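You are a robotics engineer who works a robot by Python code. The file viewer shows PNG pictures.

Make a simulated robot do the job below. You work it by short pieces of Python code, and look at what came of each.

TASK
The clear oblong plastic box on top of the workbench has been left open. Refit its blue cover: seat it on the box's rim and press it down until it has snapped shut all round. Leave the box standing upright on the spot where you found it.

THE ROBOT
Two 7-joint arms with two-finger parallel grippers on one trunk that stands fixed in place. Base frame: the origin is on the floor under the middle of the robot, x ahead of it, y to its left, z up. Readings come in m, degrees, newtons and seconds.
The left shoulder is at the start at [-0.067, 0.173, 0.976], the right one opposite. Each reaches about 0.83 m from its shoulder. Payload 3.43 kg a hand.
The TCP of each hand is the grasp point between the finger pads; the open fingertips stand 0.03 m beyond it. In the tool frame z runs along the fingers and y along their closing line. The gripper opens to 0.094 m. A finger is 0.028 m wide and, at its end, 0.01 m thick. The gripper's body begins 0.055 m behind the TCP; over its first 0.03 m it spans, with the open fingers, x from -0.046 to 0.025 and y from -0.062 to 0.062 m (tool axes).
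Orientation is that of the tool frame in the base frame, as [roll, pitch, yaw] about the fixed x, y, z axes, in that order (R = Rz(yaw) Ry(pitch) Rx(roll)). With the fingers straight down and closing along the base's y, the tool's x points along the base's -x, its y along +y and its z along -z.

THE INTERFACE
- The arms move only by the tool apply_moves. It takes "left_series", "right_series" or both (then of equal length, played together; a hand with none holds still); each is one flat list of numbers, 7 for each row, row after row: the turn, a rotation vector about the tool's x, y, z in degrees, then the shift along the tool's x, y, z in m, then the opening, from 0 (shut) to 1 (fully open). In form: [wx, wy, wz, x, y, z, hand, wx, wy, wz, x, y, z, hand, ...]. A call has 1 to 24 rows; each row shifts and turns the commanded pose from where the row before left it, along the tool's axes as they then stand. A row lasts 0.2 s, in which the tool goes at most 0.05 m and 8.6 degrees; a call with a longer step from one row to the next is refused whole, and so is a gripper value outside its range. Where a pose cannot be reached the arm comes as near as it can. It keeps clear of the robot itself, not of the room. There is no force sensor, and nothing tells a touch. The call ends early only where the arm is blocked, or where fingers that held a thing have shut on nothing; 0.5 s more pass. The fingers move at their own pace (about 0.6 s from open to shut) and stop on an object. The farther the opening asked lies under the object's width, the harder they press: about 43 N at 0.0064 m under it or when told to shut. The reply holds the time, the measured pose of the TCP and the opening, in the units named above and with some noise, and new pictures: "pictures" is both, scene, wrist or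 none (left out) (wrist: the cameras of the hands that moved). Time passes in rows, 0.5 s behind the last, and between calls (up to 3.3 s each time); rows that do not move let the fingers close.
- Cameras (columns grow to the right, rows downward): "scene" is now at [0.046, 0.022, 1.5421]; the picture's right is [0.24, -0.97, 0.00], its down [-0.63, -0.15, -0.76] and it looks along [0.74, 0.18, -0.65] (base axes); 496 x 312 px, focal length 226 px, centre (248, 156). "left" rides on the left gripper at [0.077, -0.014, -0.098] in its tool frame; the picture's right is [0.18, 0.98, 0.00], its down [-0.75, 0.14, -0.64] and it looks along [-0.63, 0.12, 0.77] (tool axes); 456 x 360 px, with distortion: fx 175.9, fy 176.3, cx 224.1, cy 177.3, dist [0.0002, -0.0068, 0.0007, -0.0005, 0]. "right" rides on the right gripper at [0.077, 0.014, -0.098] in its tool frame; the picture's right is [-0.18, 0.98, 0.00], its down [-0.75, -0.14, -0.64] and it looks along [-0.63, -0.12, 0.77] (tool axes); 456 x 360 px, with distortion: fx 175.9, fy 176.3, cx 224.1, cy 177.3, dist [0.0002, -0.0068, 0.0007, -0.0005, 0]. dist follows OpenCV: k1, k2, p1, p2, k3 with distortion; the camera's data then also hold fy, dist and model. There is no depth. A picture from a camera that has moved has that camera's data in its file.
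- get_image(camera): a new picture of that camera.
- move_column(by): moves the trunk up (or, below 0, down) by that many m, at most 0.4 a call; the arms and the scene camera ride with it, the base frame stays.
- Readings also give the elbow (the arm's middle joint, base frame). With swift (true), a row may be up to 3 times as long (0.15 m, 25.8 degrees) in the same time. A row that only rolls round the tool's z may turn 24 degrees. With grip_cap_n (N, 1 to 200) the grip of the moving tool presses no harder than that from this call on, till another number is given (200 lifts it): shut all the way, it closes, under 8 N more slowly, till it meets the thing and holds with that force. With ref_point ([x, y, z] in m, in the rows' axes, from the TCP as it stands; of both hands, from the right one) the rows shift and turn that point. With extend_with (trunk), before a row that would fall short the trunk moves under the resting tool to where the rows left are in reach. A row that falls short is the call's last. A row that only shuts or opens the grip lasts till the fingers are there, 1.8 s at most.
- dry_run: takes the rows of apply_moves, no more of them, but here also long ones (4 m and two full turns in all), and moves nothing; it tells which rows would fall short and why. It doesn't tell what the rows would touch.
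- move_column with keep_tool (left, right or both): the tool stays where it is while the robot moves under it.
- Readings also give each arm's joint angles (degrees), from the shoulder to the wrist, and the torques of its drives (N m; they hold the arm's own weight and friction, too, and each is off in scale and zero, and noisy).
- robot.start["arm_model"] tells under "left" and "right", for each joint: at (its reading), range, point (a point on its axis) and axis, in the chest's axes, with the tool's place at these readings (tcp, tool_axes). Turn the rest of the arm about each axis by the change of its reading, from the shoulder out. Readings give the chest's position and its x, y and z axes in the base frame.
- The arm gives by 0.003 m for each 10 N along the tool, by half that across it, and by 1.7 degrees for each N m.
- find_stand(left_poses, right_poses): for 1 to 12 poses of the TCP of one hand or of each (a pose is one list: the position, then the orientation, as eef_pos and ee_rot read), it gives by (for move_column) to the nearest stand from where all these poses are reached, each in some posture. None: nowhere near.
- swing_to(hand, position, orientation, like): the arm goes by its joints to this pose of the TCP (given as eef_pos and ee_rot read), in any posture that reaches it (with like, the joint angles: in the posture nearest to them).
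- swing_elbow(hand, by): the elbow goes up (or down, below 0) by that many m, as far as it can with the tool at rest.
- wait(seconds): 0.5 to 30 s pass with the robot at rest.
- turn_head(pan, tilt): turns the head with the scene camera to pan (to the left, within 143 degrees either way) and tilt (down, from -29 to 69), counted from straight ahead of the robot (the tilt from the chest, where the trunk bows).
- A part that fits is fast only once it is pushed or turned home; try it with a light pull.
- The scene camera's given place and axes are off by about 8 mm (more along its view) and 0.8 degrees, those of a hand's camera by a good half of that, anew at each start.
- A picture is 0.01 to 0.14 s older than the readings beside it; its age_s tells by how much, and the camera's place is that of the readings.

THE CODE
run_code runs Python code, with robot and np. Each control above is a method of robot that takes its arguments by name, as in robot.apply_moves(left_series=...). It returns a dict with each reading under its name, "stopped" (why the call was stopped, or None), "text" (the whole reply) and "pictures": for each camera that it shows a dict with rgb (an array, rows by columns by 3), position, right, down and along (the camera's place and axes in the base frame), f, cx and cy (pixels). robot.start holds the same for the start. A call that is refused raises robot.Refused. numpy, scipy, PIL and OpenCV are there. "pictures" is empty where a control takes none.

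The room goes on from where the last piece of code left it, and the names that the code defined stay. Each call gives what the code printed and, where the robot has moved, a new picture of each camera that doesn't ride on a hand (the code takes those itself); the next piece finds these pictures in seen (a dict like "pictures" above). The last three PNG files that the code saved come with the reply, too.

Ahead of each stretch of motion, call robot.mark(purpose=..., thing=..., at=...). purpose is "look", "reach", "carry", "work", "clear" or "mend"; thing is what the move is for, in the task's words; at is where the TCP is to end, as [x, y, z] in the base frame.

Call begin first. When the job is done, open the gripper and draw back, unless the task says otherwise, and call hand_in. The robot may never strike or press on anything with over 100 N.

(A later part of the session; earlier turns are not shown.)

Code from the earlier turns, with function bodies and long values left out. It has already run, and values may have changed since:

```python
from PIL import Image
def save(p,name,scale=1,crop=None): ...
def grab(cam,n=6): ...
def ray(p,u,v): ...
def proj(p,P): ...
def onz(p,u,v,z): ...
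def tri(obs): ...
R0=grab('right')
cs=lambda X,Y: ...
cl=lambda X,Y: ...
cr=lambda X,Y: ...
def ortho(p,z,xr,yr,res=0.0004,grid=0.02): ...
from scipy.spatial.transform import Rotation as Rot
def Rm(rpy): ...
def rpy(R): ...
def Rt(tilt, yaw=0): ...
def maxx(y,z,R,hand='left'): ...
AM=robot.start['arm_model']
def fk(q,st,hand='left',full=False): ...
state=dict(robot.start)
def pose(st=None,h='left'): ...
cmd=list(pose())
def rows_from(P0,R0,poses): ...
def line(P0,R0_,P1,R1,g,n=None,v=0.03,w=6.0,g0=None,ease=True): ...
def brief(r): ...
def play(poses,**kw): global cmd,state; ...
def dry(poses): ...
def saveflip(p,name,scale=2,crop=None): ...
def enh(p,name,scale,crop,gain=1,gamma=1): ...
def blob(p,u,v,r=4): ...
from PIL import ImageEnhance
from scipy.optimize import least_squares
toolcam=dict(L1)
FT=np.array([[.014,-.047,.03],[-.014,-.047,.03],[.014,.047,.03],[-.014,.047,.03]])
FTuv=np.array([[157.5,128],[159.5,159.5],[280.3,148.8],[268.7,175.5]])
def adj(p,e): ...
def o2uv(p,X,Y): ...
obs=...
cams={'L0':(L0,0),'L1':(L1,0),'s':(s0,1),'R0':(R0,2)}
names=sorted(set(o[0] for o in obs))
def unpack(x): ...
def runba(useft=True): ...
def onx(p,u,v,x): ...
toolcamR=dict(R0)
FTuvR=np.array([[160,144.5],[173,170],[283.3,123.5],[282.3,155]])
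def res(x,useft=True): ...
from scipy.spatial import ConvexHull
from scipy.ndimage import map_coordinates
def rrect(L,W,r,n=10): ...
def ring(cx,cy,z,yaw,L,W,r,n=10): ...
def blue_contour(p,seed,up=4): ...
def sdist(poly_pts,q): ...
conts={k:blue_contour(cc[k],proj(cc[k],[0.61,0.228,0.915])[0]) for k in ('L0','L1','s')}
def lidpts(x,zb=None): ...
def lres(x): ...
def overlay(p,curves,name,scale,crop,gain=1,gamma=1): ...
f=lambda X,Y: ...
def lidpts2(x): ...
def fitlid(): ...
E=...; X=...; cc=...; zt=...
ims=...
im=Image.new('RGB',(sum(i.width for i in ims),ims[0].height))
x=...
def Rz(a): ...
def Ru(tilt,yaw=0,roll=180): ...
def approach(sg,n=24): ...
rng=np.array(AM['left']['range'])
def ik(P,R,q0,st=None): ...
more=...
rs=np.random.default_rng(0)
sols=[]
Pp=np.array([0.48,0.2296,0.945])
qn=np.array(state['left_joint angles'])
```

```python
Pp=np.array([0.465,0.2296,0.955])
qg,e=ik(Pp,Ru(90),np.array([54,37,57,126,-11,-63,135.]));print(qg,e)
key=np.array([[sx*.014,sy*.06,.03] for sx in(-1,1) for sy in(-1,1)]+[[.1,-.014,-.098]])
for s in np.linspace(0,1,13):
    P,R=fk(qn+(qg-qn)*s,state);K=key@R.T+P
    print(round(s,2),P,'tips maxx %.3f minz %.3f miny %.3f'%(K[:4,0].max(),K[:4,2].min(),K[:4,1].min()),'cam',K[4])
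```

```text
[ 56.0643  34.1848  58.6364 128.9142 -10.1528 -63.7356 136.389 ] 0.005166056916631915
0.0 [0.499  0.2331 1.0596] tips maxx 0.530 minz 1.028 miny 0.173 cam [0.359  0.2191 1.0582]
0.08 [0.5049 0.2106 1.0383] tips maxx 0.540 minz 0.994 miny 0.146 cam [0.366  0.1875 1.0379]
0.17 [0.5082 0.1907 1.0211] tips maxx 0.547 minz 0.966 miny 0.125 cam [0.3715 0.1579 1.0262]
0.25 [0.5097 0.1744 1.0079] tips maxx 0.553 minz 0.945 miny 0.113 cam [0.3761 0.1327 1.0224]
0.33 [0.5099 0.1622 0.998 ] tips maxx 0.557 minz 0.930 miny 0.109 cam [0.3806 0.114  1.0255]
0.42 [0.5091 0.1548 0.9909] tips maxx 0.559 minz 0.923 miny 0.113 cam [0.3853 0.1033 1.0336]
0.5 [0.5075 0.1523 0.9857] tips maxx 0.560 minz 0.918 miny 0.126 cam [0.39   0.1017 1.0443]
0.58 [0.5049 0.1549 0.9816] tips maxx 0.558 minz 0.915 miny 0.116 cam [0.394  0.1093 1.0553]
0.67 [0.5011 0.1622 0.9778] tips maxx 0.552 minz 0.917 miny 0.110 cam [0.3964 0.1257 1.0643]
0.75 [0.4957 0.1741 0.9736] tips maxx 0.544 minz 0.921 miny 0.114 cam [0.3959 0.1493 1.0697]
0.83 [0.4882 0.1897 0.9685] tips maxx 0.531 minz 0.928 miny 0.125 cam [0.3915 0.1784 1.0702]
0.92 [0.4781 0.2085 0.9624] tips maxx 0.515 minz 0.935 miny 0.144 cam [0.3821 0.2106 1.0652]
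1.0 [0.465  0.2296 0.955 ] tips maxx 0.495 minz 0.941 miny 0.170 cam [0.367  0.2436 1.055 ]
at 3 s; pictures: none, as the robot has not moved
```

```python
def approach(n=24,yw=-16):
    P0=cmd[0];P1=np.array([0.475,0.2296,0.95]);out=[]
    w=np.ones(n);w[0]=w[-1]=0.6;ss=np.cumsum(w)/w.sum()
    for s in ss:
        s=min(s,1);e=3*s*s-2*s**3;b=np.sin(np.pi*s**0.8)
        out.append((P0+(P1-P0)*e+[0,-0.03*b,0],Ru(45+45*s,yw*b,-180*s),1))
    return out
ps=approach();rr=np.array(rows_from(*cmd,ps)).reshape(-1,7);print(np.linalg.norm(rr[:,:3],axis=1).max());dry(ps);dry(ps[1::2]+more)
q=qn.copy()
for P,R,g in ps:
    q,e=ik(np.array(P),R,q);K=key@R.T+P;print(np.round(q),round(e,2),'tips maxx %.3f minz %.3f'%(K[:4,0].max(),K[:4,2].min()))
```

```text
8.399512958890579
every row is in reach
every row is in reach
[ 33.  11.  46.  92. -49.  32.  30.] 0.01 tips maxx 0.532 minz 1.025
[ 34.  10.  46.  94. -46.  28.  34.] 0.01 tips maxx 0.534 minz 1.019
[ 35.   9.  45.  96. -43.  24.  37.] 0.01 tips maxx 0.536 minz 1.011
[ 36.   9.  45.  98. -40.  19.  41.] 0.01 tips maxx 0.538 minz 1.003
[ 37.   9.  45. 100. -37.  15.  45.] 0.01 tips maxx 0.539 minz 0.994
[ 38.   8.  44. 102. -34.  11.  49.] 0.01 tips maxx 0.541 minz 0.984
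[ 39.   8.  44. 104. -31.   7.  53.] 0.01 tips maxx 0.542 minz 0.975
[ 40.   8.  45. 106. -27.   3.  56.] 0.01 tips maxx 0.542 minz 0.967
[ 42.   9.  46. 108. -24.  -1.  60.] 0.02 tips maxx 0.542 minz 0.958
[ 44.  10.  48. 111. -21.  -6.  64.] 0.02 tips maxx 0.542 minz 0.951
[ 47.  11.  50. 113. -19. -10.  68.] 0.02 tips maxx 0.541 minz 0.944
[ 49.  12.  51. 115. -17. -14.  72.] 0.01 tips maxx 0.540 minz 0.938
[ 50.  13.  53. 116. -15. -18.  77.] 0.01 tips maxx 0.538 minz 0.930
[ 52.  15.  54. 118. -13. -22.  81.] 0.01 tips maxx 0.536 minz 0.923
[ 54.  17.  56. 120. -11. -27.  86.] 0.01 tips maxx 0.533 minz 0.917
[ 55.  20.  57. 121. -10. -31.  90.] 0.01 tips maxx 0.530 minz 0.913
[ 56.  22.  59. 123.  -9. -36.  94.] 0.01 tips maxx 0.526 minz 0.911
[ 58.  25.  61. 124.  -8. -40.  98.] 0.01 tips maxx 0.523 minz 0.910
[ 59.  29.  63. 125.  -7. -44. 103.] 0.01 tips maxx 0.520 minz 0.911
[ 60.  32.  64. 126.  -7. -48. 107.] 0.01 tips maxx 0.516 minz 0.913
[ 61.  36.  66. 126.  -7. -52. 111.] 0.01 tips maxx 0.513 minz 0.917
[ 61.  40.  68. 126.  -8. -56. 115.] 0.01 tips maxx 0.509 minz 0.923
[ 62.  44.  69. 127.  -9. -59. 119.] 0.01 tips maxx 0.506 minz 0.931
[ 62.  47.  71. 127.  -9. -61. 121.] 0.0 tips maxx 0.505 minz 0.936
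at 3 s; pictures: scene
```

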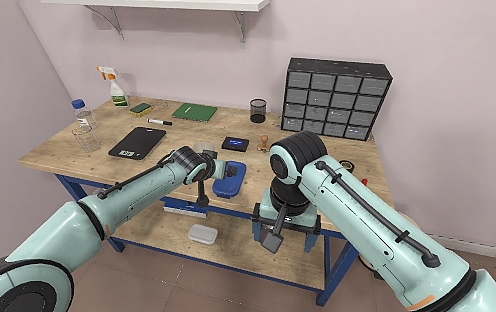

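```python
T=np.array([0.475,0.2296,0.955])
def approach(n=24,yw=-16):
    P0=cmd[0];out=[]
    w=np.ones(n);w[0]=w[-1]=0.6;ss=np.cumsum(w)/w.sum()
    for s in ss:
        s=min(s,1);e=3*s*s-2*s**3;b=np.sin(np.pi*s**0.8)
        out.append((P0+(T-P0)*np.array([e,e,e**3])+[0,-0.03*b,0],Ru(45+45*s,yw*b,-180*s),1))
    return out
ps=approach()
mz=min((key@R.T+P)[:4,2].min() for P,R,g in ps);print(mz)
assert mz>0.938
robot.mark(purpose='reach',thing='blue cover',at=list(T))
r=play(ps)
L2=grab('left');st2=dict(state);s2=grab('scene');R2=grab('right')
save(L2,'a.png',2.5);save(s2,'b.png',6,(140,120,290,240));save(R2,'c.png',2)
```

```text
0.9292653326663773
Traceback (most recent call last):
  File "code21", line 12, in <module>
    assert mz>0.938
           ^^^^^^^^
AssertionError
at 3 s; pictures: none, as the robot has not moved
```

```python
T=np.array([0.472,0.2296,0.965])
ps=approach()
print([(round((key@R.T+P)[:4,0].max(),3),round((key@R.T+P)[:4,2].min(),3)) for P,R,g in ps[14:]])
mz=min((key@R.T+P)[:4,2].min() for P,R,g in ps)
assert mz>0.936
robot.mark(purpose='reach',thing='blue cover',at=[float(t) for t in T])
r=play(ps)
L2=grab('left');st2=dict(state);s2=grab('scene');R2=grab('right')
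save(L2,'a.png',2.5);save(s2,'b.png',6,(140,120,290,240));save(R2,'c.png',2)
```

```text
[(np.float64(0.531), np.float64(0.962)), (np.float64(0.527), np.float64(0.956)), (np.float64(0.524), np.float64(0.95)), (np.float64(0.52), np.float64(0.945)), (np.float64(0.517), np.float64(0.941)), (np.float64(0.513), np.float64(0.938)), (np.float64(0.51), np.float64(0.938)), (np.float64(0.506), np.float64(0.941)), (np.float64(0.503), np.float64(0.946)), (np.float64(0.502), np.float64(0.951))]
stopped None t 8.3 pos [0.4718, 0.2302, 0.966] rot [-130.9, -89.8, -49.1] open 0.0941
  q [67.7, 59.9, 84.4, 127.4, -3.8, -58.3, 101.9] tau [-4.03, -10.34, 9.79, -1.25, -0.68, -0.36, 0.07] elbow [0.0825, 0.4565, 1.0164] chest [-0.0962, 0.0001, 0.9801]
  err [-0.0002  0.0006  0.001 ] [0.1512 0.1309 0.    ]
at 8 s; pictures: scene, a.png, b.png, c.png
```

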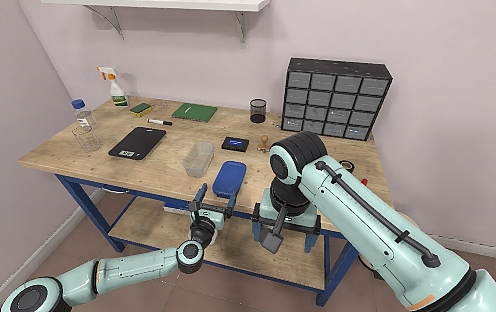

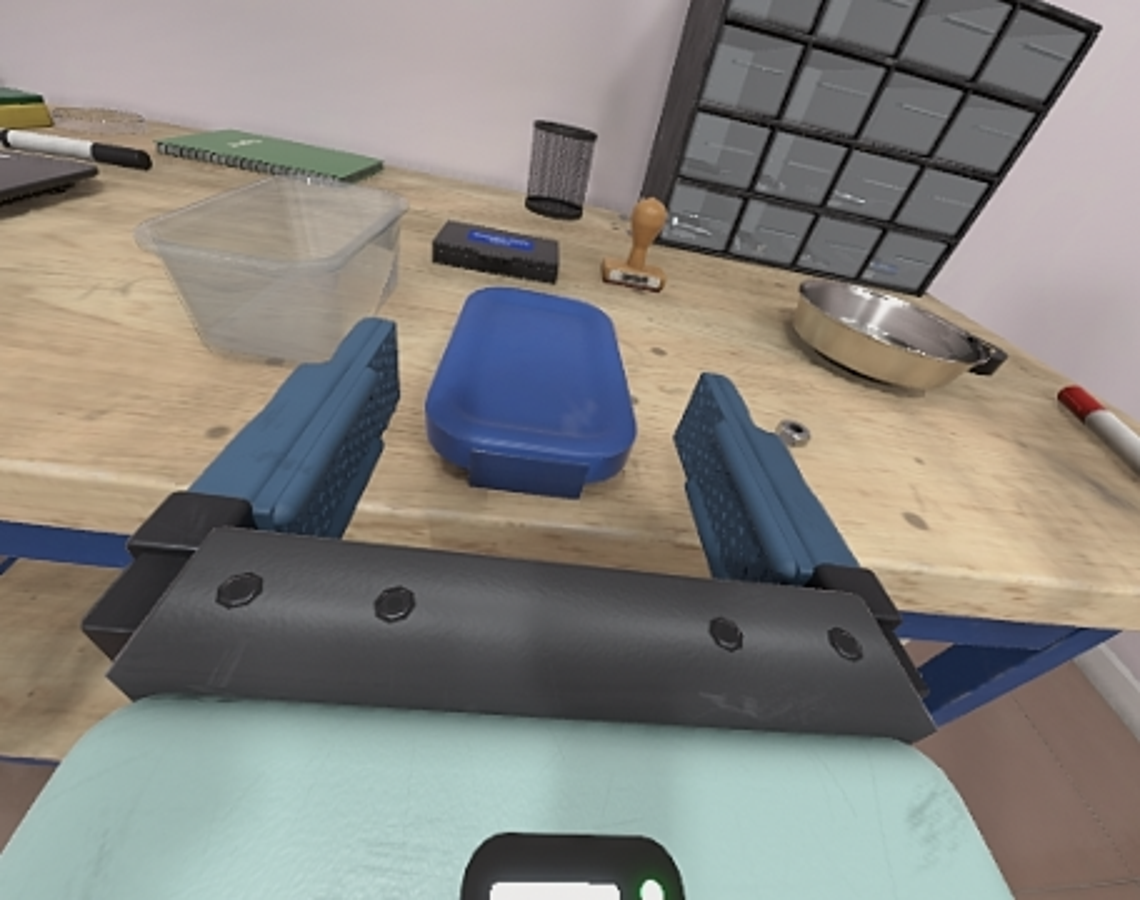

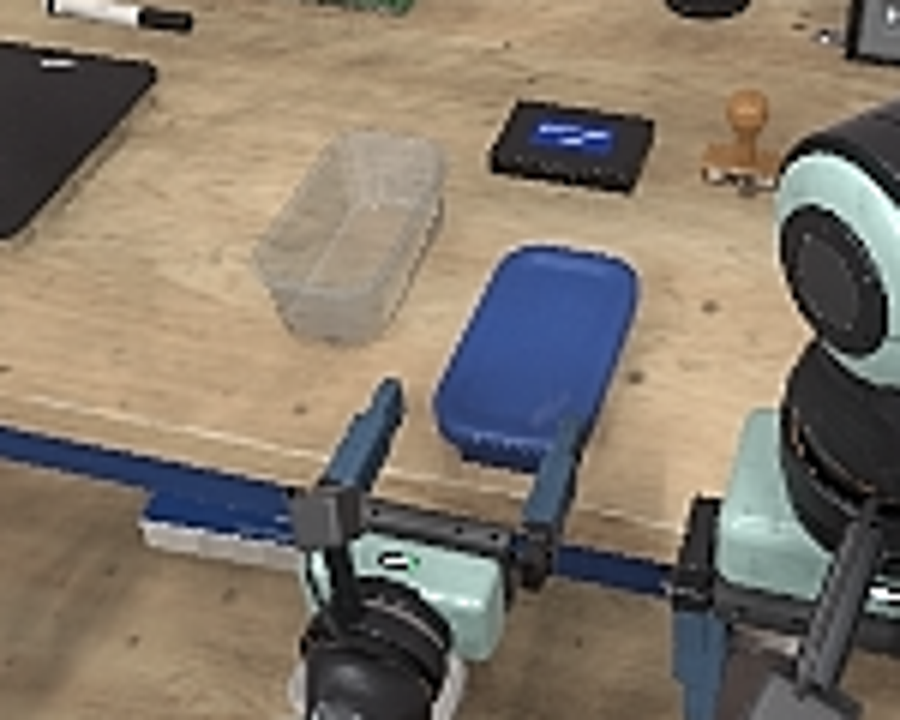

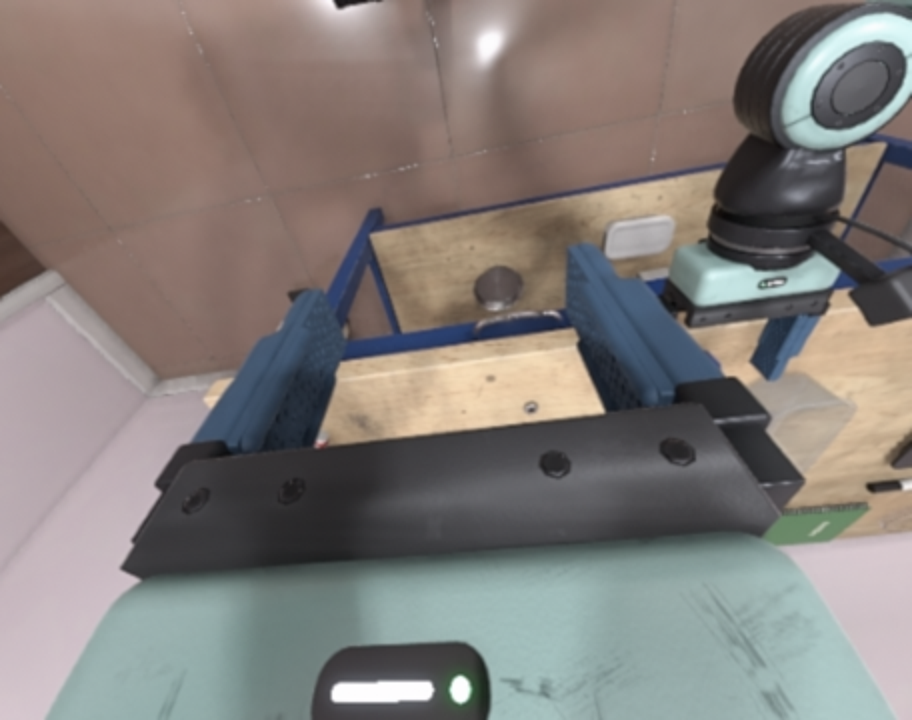

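```python
ImageEnhance.Contrast(ortho(L2,0.908,(0.44,0.82),(-0.1,0.65),res=0.0006,grid=0.05)).enhance(1.5).save('a.png')
enh(L2,'b.png',10,(160,105,270,210),1.1,0.7)
enh(L2,'c.png',10,(45,60,175,155),2.2)
for k,(x,y) in zip(names,X):
    u,v=proj(adj(L2,E[0]),[x,y,zt])[0];print(k,u,v,blob(L2,u,v,5) if k in 'ADHC' else '')
P,R=pose(st2);print(R.T@(L2['position']-P),R.T@np.stack([L2['right'],L2['down'],L2['along']],1))
print(fk(st2['left_joint angles'],st2))
```

```text
A 88.4302011970237 172.00522936697283 (np.float64(88.85907230260709), np.float64(174.5646326009918))
B 252.9301954395977 159.5575866312364 
C 110.88091867643391 144.14978956207824 (np.float64(109.2418239592507), np.float64(144.2020089020065))
D 264.2961238106576 140.54589906591065 (np.float64(263.00933752958616), np.float64(140.18066429110203))
E 268.2151627882725 155.40018923789938 
F 49.766470757663114 114.26689761260012 
G 39.061414818462254 164.8188524411426 
H 367.65360345867924 184.4829071781778 (np.float64(367.1802546872797), np.float64(183.9078990648936))
I 173.4077385556989 104.6603637423809 
J 223.38389396844113 113.90501715956582 
[ 0.0759 -0.0149 -0.0977] [[ 0.1847 -0.7543 -0.6299]
 [ 0.9828  0.1417  0.1185]
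 [-0.     -0.641   0.7675]]
(array([0.4726, 0.2304, 0.9642]), array([[ 0.0035,  0.0002,  1.    ],
       [-0.0016, -1.    ,  0.0002],
       [ 1.    , -0.0015, -0.0035]]))
at 8 s; pictures: a.png, b.png, c.png
```

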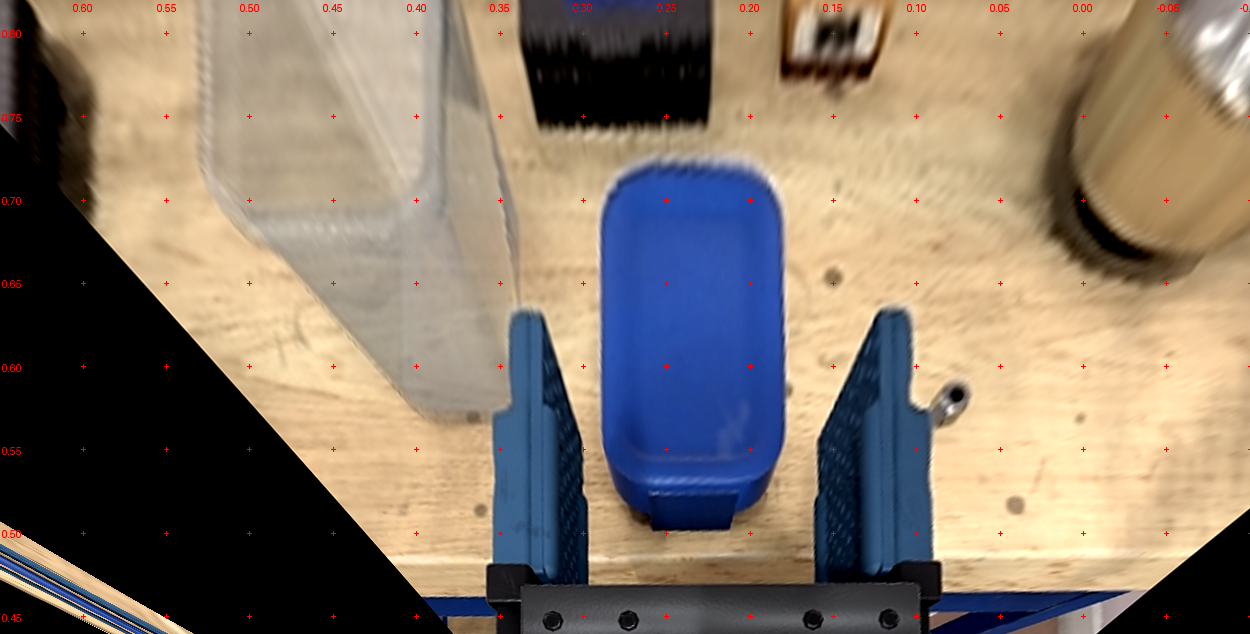

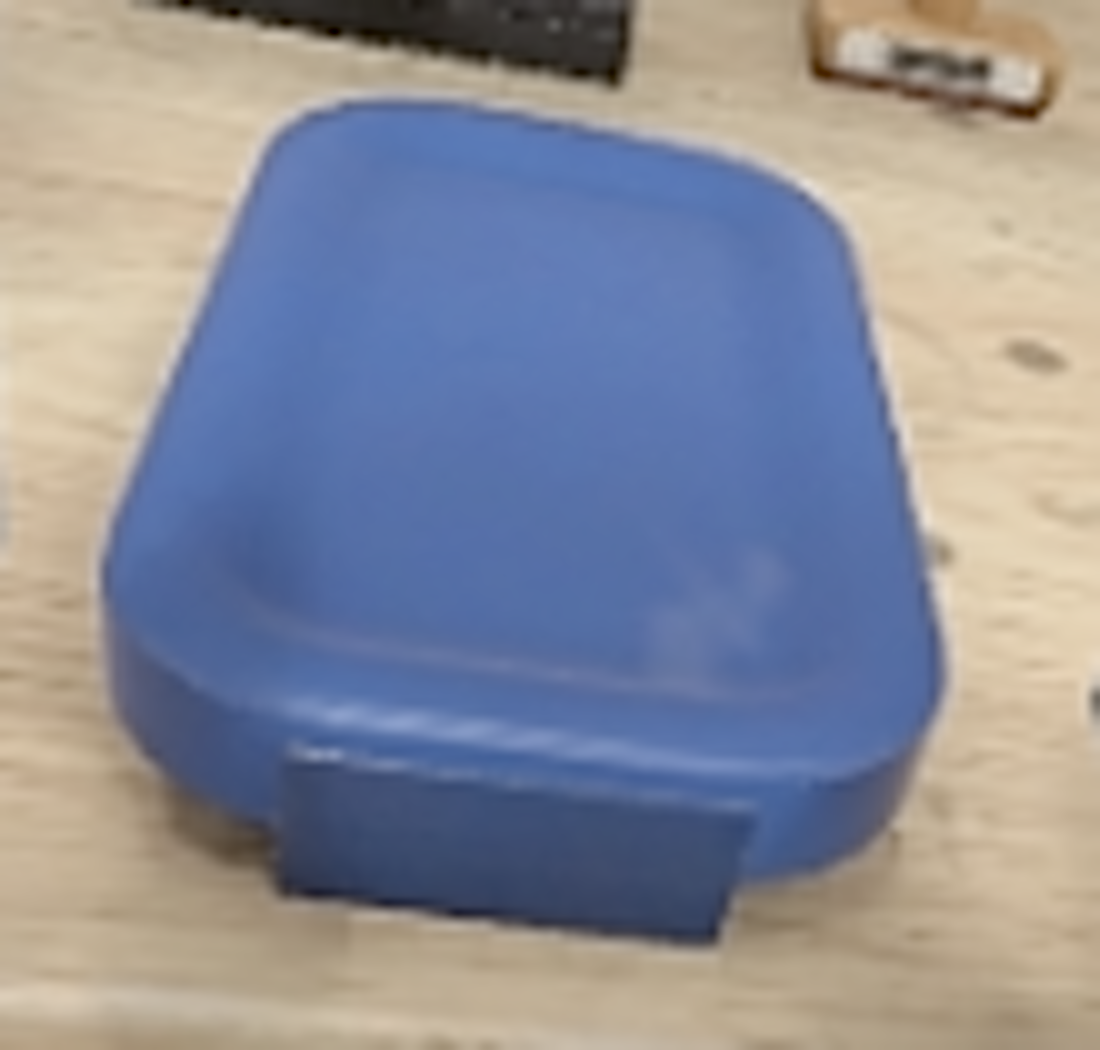

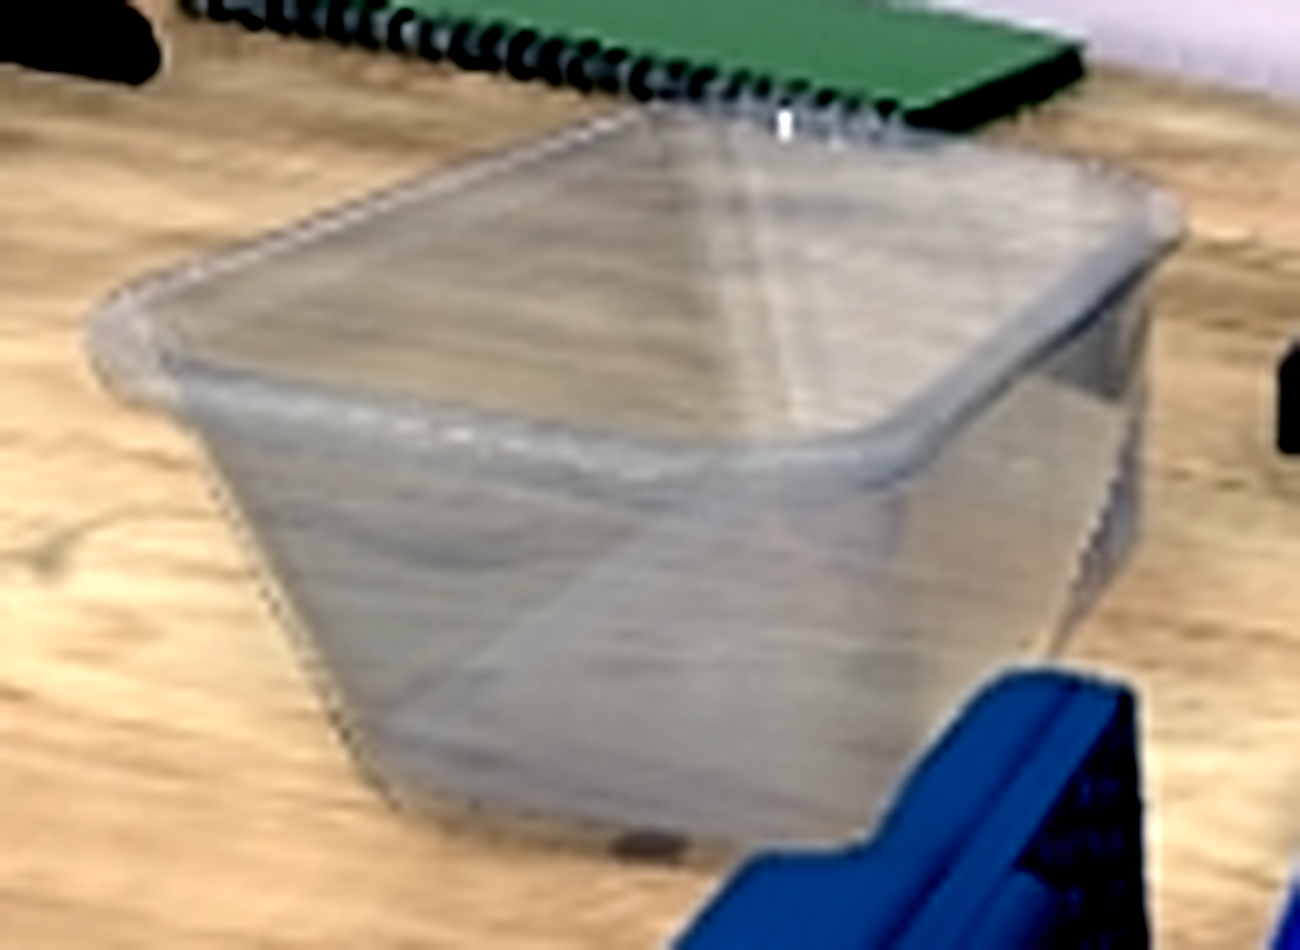

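```python
toolcam['position']=np.array([0.0772,-0.0144,-0.098])
obs+=[('A','L2',o2uv(L2,480,510),.3),('C','L2',(45+64.8-.5,60+84.6-.5),.4),('D','L2',(263.0,140.15),.25),('H','L2',(367.2,183.9),.3),
('I','L2',o2uv(L2,538,127),.7),('J','L2',o2uv(L2,708,127),.7),('F','L2',o2uv(L2,298,330),1.5),
('K','L2',o2uv(L2,1015,504),.3),('K','R0',tuple(proj(R0,[1.1-487*.0012,1.1-899*.0012,0.91])[0]),.4)]
cams['L2']=(L2,0);names=sorted(set(o[0] for o in obs))
def res(x,useft=True):
    E,z,X,N=unpack(x);out=[]
    cc={k:adj(p,E[i]+N[j]) for j,(k,(p,i)) in enumerate(cams.items())}
    for n,c,uv,s in obs: out+=list((proj(cc[c],np.r_[X[names.index(n)],z])[0]-uv)/s)
    out+=list(E[0]/np.r_[.003,.003,.005,[.005]*3])+list(E[2]/np.r_[.003,.003,.005,[.005]*3])+list(E[1]/np.r_[.005,.005,.008,[.009]*3])
    out+=list((N/np.r_[[.0006]*3,[.0015]*3]).ravel())
    if useft: out+=list(((proj(adj(toolcam,E[0]),FT)-FTuv)/0.7).ravel())+list(((proj(adj(toolcamR,E[2]),FT)-FTuvR)/0.8).ravel())
    return np.array(out)
c=blue_contour(L2,(212,145));conts['L2']=c[~((c[:,0]>185)&(c[:,0]<236)&(c[:,1]>180))]
def fitlid(ks=(('L0',1),('L1',1),('L2',1),('s',.6))):
    def lres(x):
        return np.concatenate([(sdist(proj(cc[k],lidpts2(x[:9])),conts[k])-x[9])*w for k,w in ks]+[[x[9]*10]])
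    sol=least_squares(lres,[0.61,0.228,0,0.18,0.1,0.028,zt,zt+0.018,0,0],x_scale=0.003,loss='soft_l1',f_scale=0.4)
    print('LID',sol.x,np.std(sol.fun));return sol.x
for uf in (False,True):
    E,zt,X,N=runba(uf);print(N)
    cc={k:adj(p,E[i]+N[j]) for j,(k,(p,i)) in enumerate(cams.items())}
    lid0=fitlid()
    print([onx(adj(toolcam,E[0]),u,v,x) for (u,v),x in zip(FTuv,FT[:,0])])
Lp=lidpts2(lid0[:9])
overlay(cc['L2'],[(Lp[:40],'red'),(Lp[40:80],'yellow')],'a.png',10,(160,105,270,210),1,0.7)
def multi(ks,z,xr,yr,name,res=0.0003,con=2.5):
    ims=[ImageEnhance.Contrast(ortho(cc[k],z,xr,yr,res=res,grid=0.02)).enhance(con) for k in ks]
    im=Image.new('RGB',(sum(i.width for i in ims),ims[0].height));x=0
    for i in ims: im.paste(i,(x,0));x+=i.width
    im.save(name)
multi(('L1','L2','s'),0.959,(0.54,0.77),(0.30,0.44),'b.png')
```

```text
cost 7.9039461510615 z 0.8994409135104734 0.001469229234397593
[[ 0.0039 -0.0013  0.0033  0.0038  0.0047  0.002 ]
 [-0.0008  0.0028 -0.0015 -0.0085 -0.0006 -0.0036]
 [ 0.0012  0.0016  0.0002 -0.0018  0.0017 -0.0012]]
[0.0009 0.0009 0.0018 0.0022 0.002  0.0027]
{'A': array([0.5282, 0.3649]), 'B': array([0.6048, 0.1696]), 'C': array([0.5878, 0.3695]), 'D': array([0.6775, 0.1377]), 'E': array([0.6248, 0.1406]), 'F': array([0.6432, 0.4822]), 'G': array([0.5292, 0.4147]), 'H': array([ 0.5854, -0.0193]), 'I': array([0.7763, 0.3274]), 'J': array([0.7766, 0.2167]), 'K': array([0.5302, 0.0227])}
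[[ 0.0002 -0.0001  0.      0.0003  0.0007 -0.0001]
 [-0.0001  0.0001 -0.0001  0.     -0.     -0.001 ]
 [-0.      0.     -0.     -0.0002 -0.     -0.0001]
 [ 0.      0.0001  0.     -0.0002  0.0002 -0.0001]
 [ 0.0001 -0.0001  0.0002  0.     -0.0002  0.0013]]
LID [ 0.5993  0.2306  0.0002  0.1724  0.0975  0.0332  0.909   0.926  -0.0012
 -0.037 ] 0.24130529155583907
[array([ 0.014 , -0.0477,  0.0282]), array([-0.014 , -0.0474,  0.028 ]), array([0.014 , 0.048 , 0.0283]), array([-0.014 ,  0.0484,  0.0283])]
cost 12.410278013402301 z 0.9001033076386429 0.0010005215335844983
[[ 0.0037 -0.002   0.0025  0.0032  0.0049  0.0029]
 [-0.001   0.003  -0.0007 -0.0089 -0.0009 -0.003 ]
 [ 0.0009 -0.0002  0.002  -0.0041  0.0045 -0.0011]]
[0.0004 0.0004 0.0007 0.0018 0.0017 0.0021]
{'A': array([0.5273, 0.3646]), 'B': array([0.6034, 0.1697]), 'C': array([0.5868, 0.3692]), 'D': array([0.6759, 0.1379]), 'E': array([0.6234, 0.1408]), 'F': array([0.6423, 0.4818]), 'G': array([0.5283, 0.4144]), 'H': array([ 0.5838, -0.0181]), 'I': array([0.7747, 0.3271]), 'J': array([0.7748, 0.2167]), 'K': array([0.529 , 0.0235])}
[[ 0.0002 -0.0001  0.0001  0.0003  0.001  -0.0001]
 [-0.      0.0005 -0.0001 -0.0006 -0.0001 -0.0007]
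 [-0.      0.     -0.     -0.0002 -0.     -0.0001]
 [ 0.0001  0.0002 -0.0001 -0.0005  0.0004  0.0002]
 [ 0.0002  0.0005  0.0004 -0.0006 -0.0001  0.001 ]]
LID [ 0.5986  0.2306  0.0003  0.1725  0.0977  0.0334  0.9093  0.9261  0.001
 -0.0651] 0.2521466764054796
[array([ 0.014 , -0.0487,  0.03  ]), array([-0.014 , -0.0482,  0.0291]), array([0.014 , 0.0485, 0.0298]), array([-0.014 ,  0.0486,  0.0293])]
at 8 s; pictures: a.png, b.png
```

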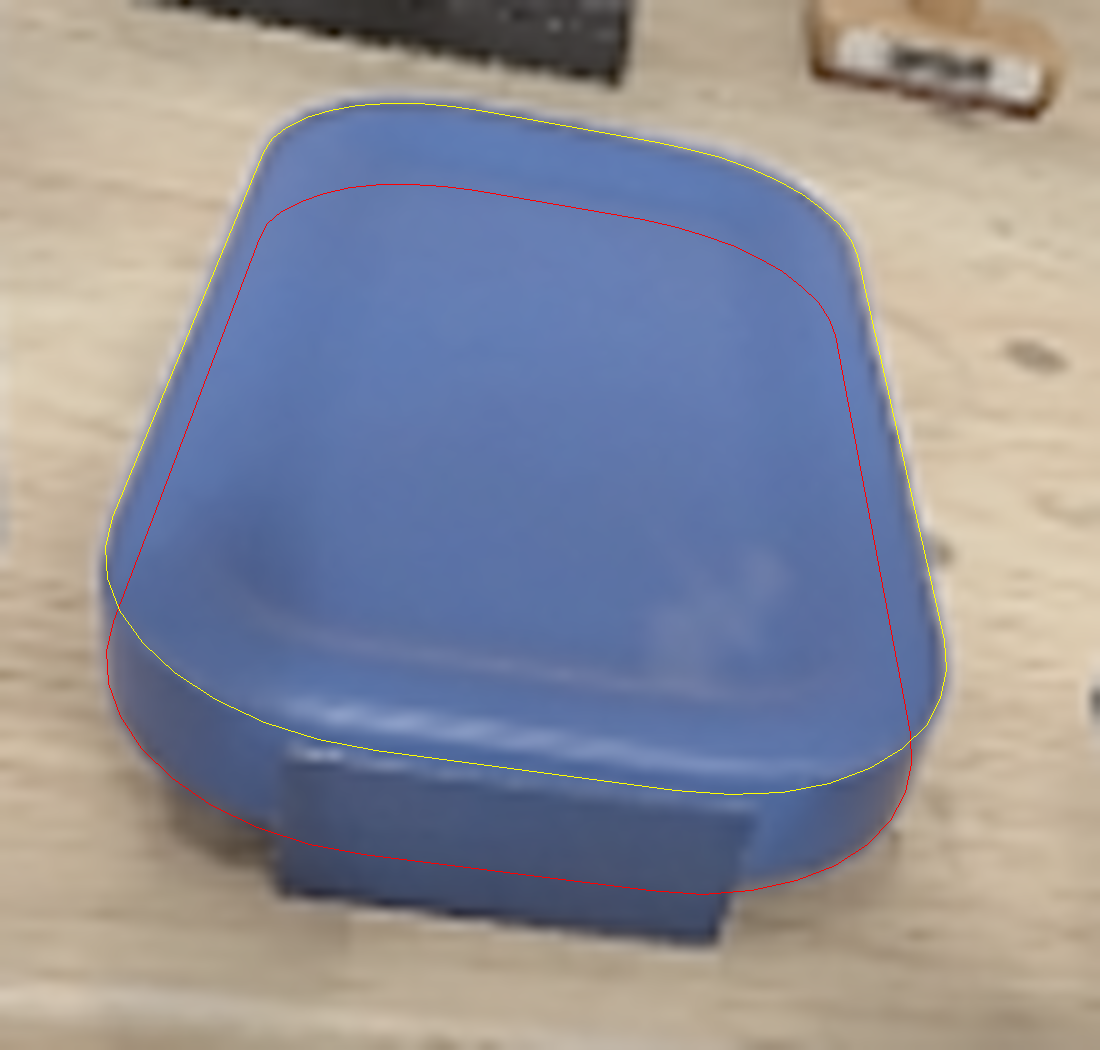

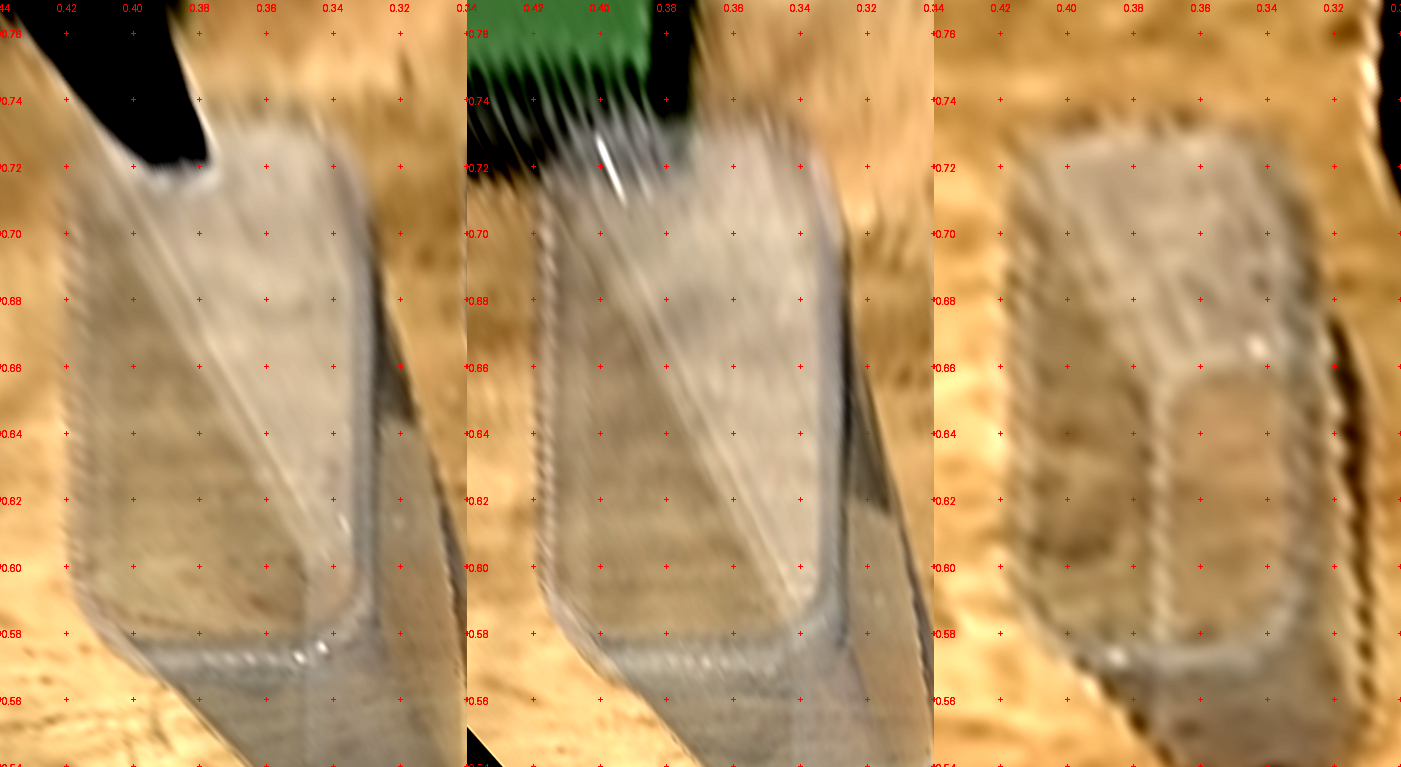

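```python
def bez(ctrl,n,ease=True):
    ctrl=[np.array(c,float) for c in ctrl];out=[]
    for i in range(1,n+1):
        t=i/n;t=(0.4*t+0.6*(3*t*t-2*t**3)) if ease else t
        c=ctrl
        while len(c)>1: c=[a+(b-a)*t for a,b in zip(c[:-1],c[1:])]
        out.append(c[0])
    return out
T=[0.511,0.2306,0.919]
robot.mark(purpose='reach',thing='blue cover',at=T)
ps=[(P,Ru(90),1) for P in bez([cmd[0],[0.478,0.2306,0.921],[0.485,0.2306,0.919],[0.503,0.2306,0.919],T],9)]
r=play(ps)
L3=grab('left');st3=dict(state)
def cal(p): return adj(p,E[0])
overlay(cal(L3),[(Lp[:40],'red'),(Lp[40:80],'yellow')],'a.png',6,(120,70,320,220),1,0.7)
```

```text
stopped None t 10.5 pos [0.5105, 0.2317, 0.9187] rot [-132.7, -89.9, -47.3] open 0.0941
  q [62.2, 67.1, 78.2, 118.0, -11.3, -54.9, 102.1] tau [-4.24, -11.39, 9.82, -0.6, -0.71, -0.2, 0.05] elbow [0.1058, 0.4471, 0.9781] chest [-0.0962, -0.0, 0.9801]
  err [-0.0005  0.0011 -0.0003] [0.0735 0.0678 0.    ]
at 10 s; pictures: scene, a.png
```

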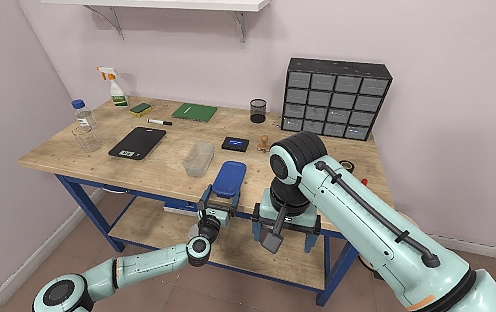

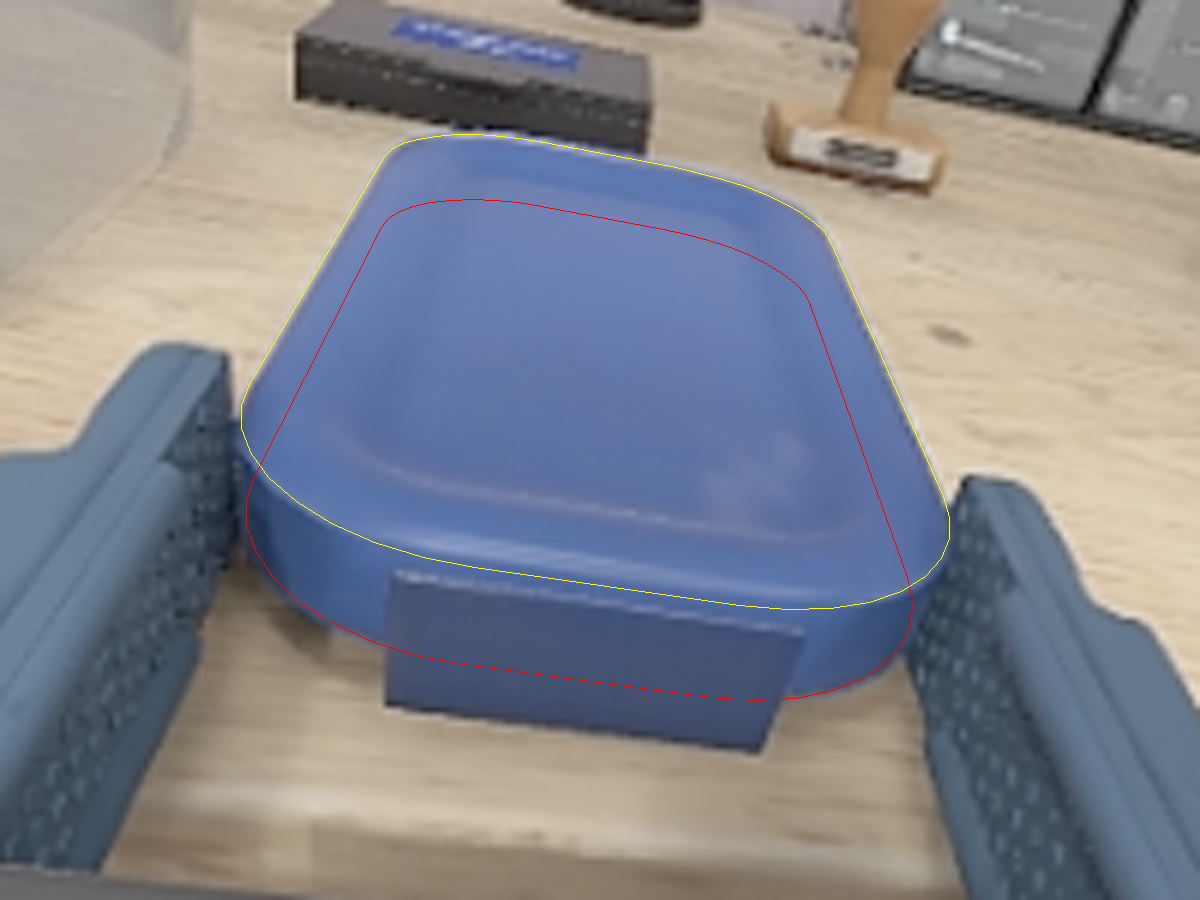

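```python
LL,LW,Lr=0.1725,0.0976,0.0333
def lidmodel(n=14):
    return np.r_[ring(0,0,-0.0169,0,LL,LW,Lr,n),ring(0,0,-0.002,0,LL,LW,Lr,n),ring(0,0,0,0,LL-.004,LW-.004,Lr-.002,n)]
LM=lidmodel()
f=lambda X,Y:(cc['L2'],160+X/10-.5,105+Y/10-.5)
c0=np.array([0.5986,0.2306,0.9261])
for X_,Y_ in ((275,895),(720,945)): print(onz(*f(X_,Y_),zt)-c0)
for X_,Y_ in ((288,748),(758,805)): print(onx(*f(X_,Y_),0.5125)-c0)
def xf(x,P): return P@Rot.from_rotvec(x[3:6]).as_matrix().T+x[:3]
def sil_edges(p,x,mask=None,w=4):
    uv=proj(p,xf(x,LM));h=ConvexHull(uv);v=uv[h.vertices];v=np.r_[v,v[:1]]
    s=np.r_[0,np.cumsum(np.linalg.norm(np.diff(v,axis=0),axis=1))];t=np.arange(0,s[-1],2.)
    q=np.stack([np.interp(t,s,v[:,0]),np.interp(t,s,v[:,1])],1)
    tg=np.roll(q,-1,0)-np.roll(q,1,0);nr=np.stack([tg[:,1],-tg[:,0]],1);nr/=np.linalg.norm(nr,axis=1)[:,None]
    a=np.asarray(p['rgb'],float);out=[];ks=np.arange(-w,w+.01,.25)
    for qq,n in zip(q,nr):
        if mask and not mask(*qq): continue
        pts=qq+ks[:,None]*n
        r_=map_coordinates(a[...,0],[pts[:,1],pts[:,0]],order=1);b_=map_coordinates(a[...,2],[pts[:,1],pts[:,0]],order=1)
        d=b_-r_
        if d[:3].mean()<20 or d[-3:].mean()>3: continue
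        lo,hi=r_[:4].mean(),r_[-4:].mean()
        if hi-lo<35: continue
        m=(lo+hi)/2;i=np.argmax(r_>m)
        if i==0: continue
        k=ks[i-1]+.25*(m-r_[i-1])/(r_[i]-r_[i-1]);out.append(qq+k*n)
    return np.array(out)
def fitpose(ps_,x0,pts=None,prior=(.01,.01,.01,.1,.1,.1),mask=None,ws=(7,4,3)):
    x=np.array(x0,float)
    for w in ws:
        es=[sil_edges(p,x,mask if i==0 else None,w if i==0 else min(w,3)) for i,p in enumerate(ps_)]
        def f(y):
            o=[sdist(proj(p,xf(y,LM)),e)/0.5 for p,e in zip(ps_,es) if len(e)]+[(y-x0)/np.array(prior)]
            if pts is not None: o.append(((proj(ps_[0],xf(y,pts[0]))-pts[1])/0.15).ravel())
            return np.concatenate(o)
        s=least_squares(f,x,x_scale=0.003,loss='soft_l1');x=s.x
    print('pose',x[:3],np.degrees(x[3:]),'n',[len(e) for e in es],'rms',np.std(s.fun)*.5)
    return x
x2=fitpose([cc['L2']],np.r_[c0,0,0,0],prior=(.01,.01,1e-5,1e-4,1e-4,.1))
x3=fitpose([cal(L3)],np.r_[c0,0,0,0],prior=(.01,.01,1e-5,1e-4,1e-4,.1))
x3=fitpose([cal(L3)],np.r_[c0,0,0,0])
f=lambda X,Y:(cal(L3),120+X/6-.5,70+Y/6-.5)
for X_,Y_ in ((384,706),(762,754)): print(onz(*f(X_,Y_),zt)-c0)
for X_,Y_ in ((392,572),(806,630)): print(onx(*f(X_,Y_),0.5125)-c0)
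print('D',onz(cal(L3),*blob(L3,*f(947,335)[1:],5),zt))
```

```text
[-0.0849  0.0245 -0.026 ]
[-0.0841 -0.0253 -0.026 ]
[-0.0861  0.0241 -0.0035]
[-0.0861 -0.0242 -0.0027]
pose [0.5913 0.2306 0.9261] [ 0.0001 -0.0022  0.363 ] n [107] rms 0.7118572164710584
pose [0.5981 0.2304 0.9261] [0.0004 0.0011 0.099 ] n [83] rms 0.3260956298845312
pose [0.5981 0.2305 0.9255] [-0.1751  0.3798  0.0352] n [84] rms 0.34887647058736365
[-0.0857  0.0247 -0.026 ]
[-0.0857 -0.0247 -0.026 ]
[-0.0861  0.0245 -0.0045]
[-0.0861 -0.0242 -0.0044]
D [0.6731 0.1387 0.9001]
at 10 s; pictures: none, as the robot has not moved
```

```python
T=[0.519,0.2306,0.919]
robot.mark(purpose='reach',thing='blue cover',at=T)
r=play(line(*cmd,T,Ru(90),1,n=3))
L4=grab('left');st4=dict(state)
overlay(cal(L4),[(Lp[:40],'red'),(Lp[40:80],'yellow')],'a.png',6,(120,70,320,220),1,0.7)
x4=fitpose([cal(L4)],np.r_[c0,0,0,0],prior=(.01,.01,1e-5,1e-4,1e-4,.1))
```

```text
stopped None t 11.5 pos [0.519, 0.2293, 0.9198] rot [-129.7, -89.7, -50.3] open 0.0941
  q [61.0, 67.3, 78.0, 116.2, -11.1, -54.2, 102.0] tau [-4.32, -11.81, 9.99, -0.68, -0.7, -0.21, 0.02] elbow [0.1127, 0.4467, 0.9735] chest [-0.0962, -0.0, 0.9801]
  err [ 0.     -0.0013  0.0008] [ 0.2308  0.1916 -0.    ]
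pose [0.5948 0.2308 0.9261] [ 0.     -0.0012  0.3497] n [97] rms 0.40400766646318953
at 11 s; pictures: scene, a.png
```

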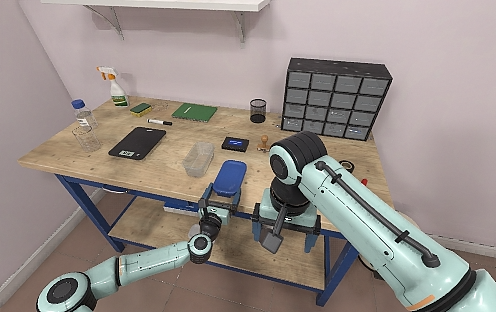

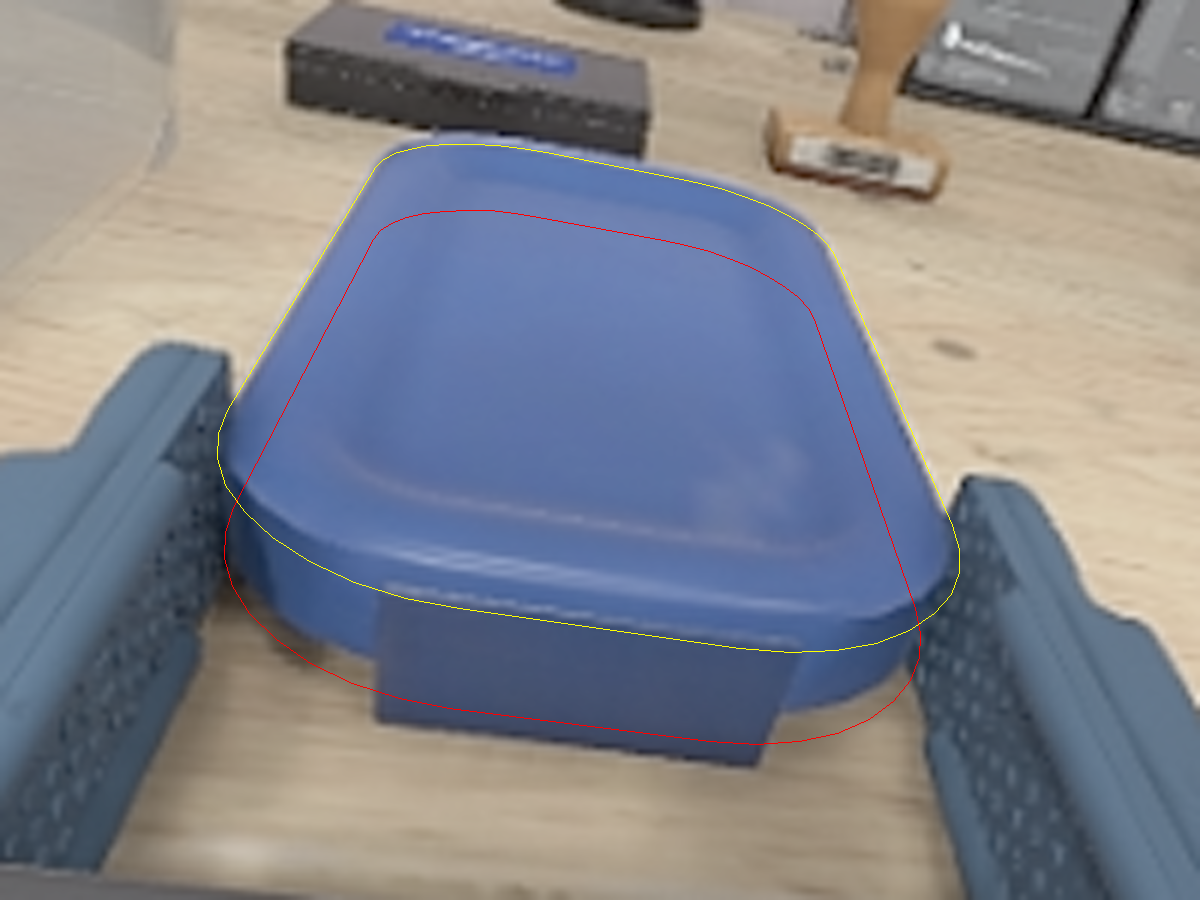

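```python
FL=np.array([[-0.0857,0.0247,-0.026],[-0.0857,-0.0247,-0.026],[-0.0861,0.0245,-0.0044],[-0.0861,-0.0243,-0.0044]])
def m1(u,v): return v<140+(u-158)*0.17
crop6=lambda L:np.array([[120+X/6-.5,70+Y/6-.5] for X,Y in L])
x4=fitpose([cal(L4)],np.r_[c0+[.005,0,0],0,0,0],mask=m1,pts=(FL,crop6([(375,721),(758,769),(383,585),(803,644)])),ws=(4,3))
G=0.85
r=play([(cmd[0],cmd[1],G)],grip_cap_n=20)
L5=grab('left',3);st5=dict(state)
def showlid(p,x,name='a.png',extra=[],crop=(120,70,320,220),sc=6,gain=1):
    Q=xf(x,LM);overlay(p,[(Q[:56],'red'),(Q[56:112],'yellow')]+extra,name,sc,crop,gain,0.7)
showlid(cal(L5),x4)
```

```text
pose [0.6043 0.2308 0.9252] [0.0713 0.2964 0.1805] n [65] rms 0.18002734639409912
stopped None t 13.0 pos [0.519, 0.2294, 0.9197] rot [95.2, -89.8, 84.8] open 0.0791
  q [61.0, 67.6, 78.1, 116.2, -11.3, -54.2, 102.2] tau [-4.4, -12.06, 10.09, -0.5, -0.72, -0.3, 0.04] elbow [0.1129, 0.4446, 0.9711] chest [-0.0962, -0.0, 0.9801]
  err [ 0.     -0.0012  0.0007] [-0.1992  0.0181 -0.    ]
at 13 s; pictures: scene, a.png
```

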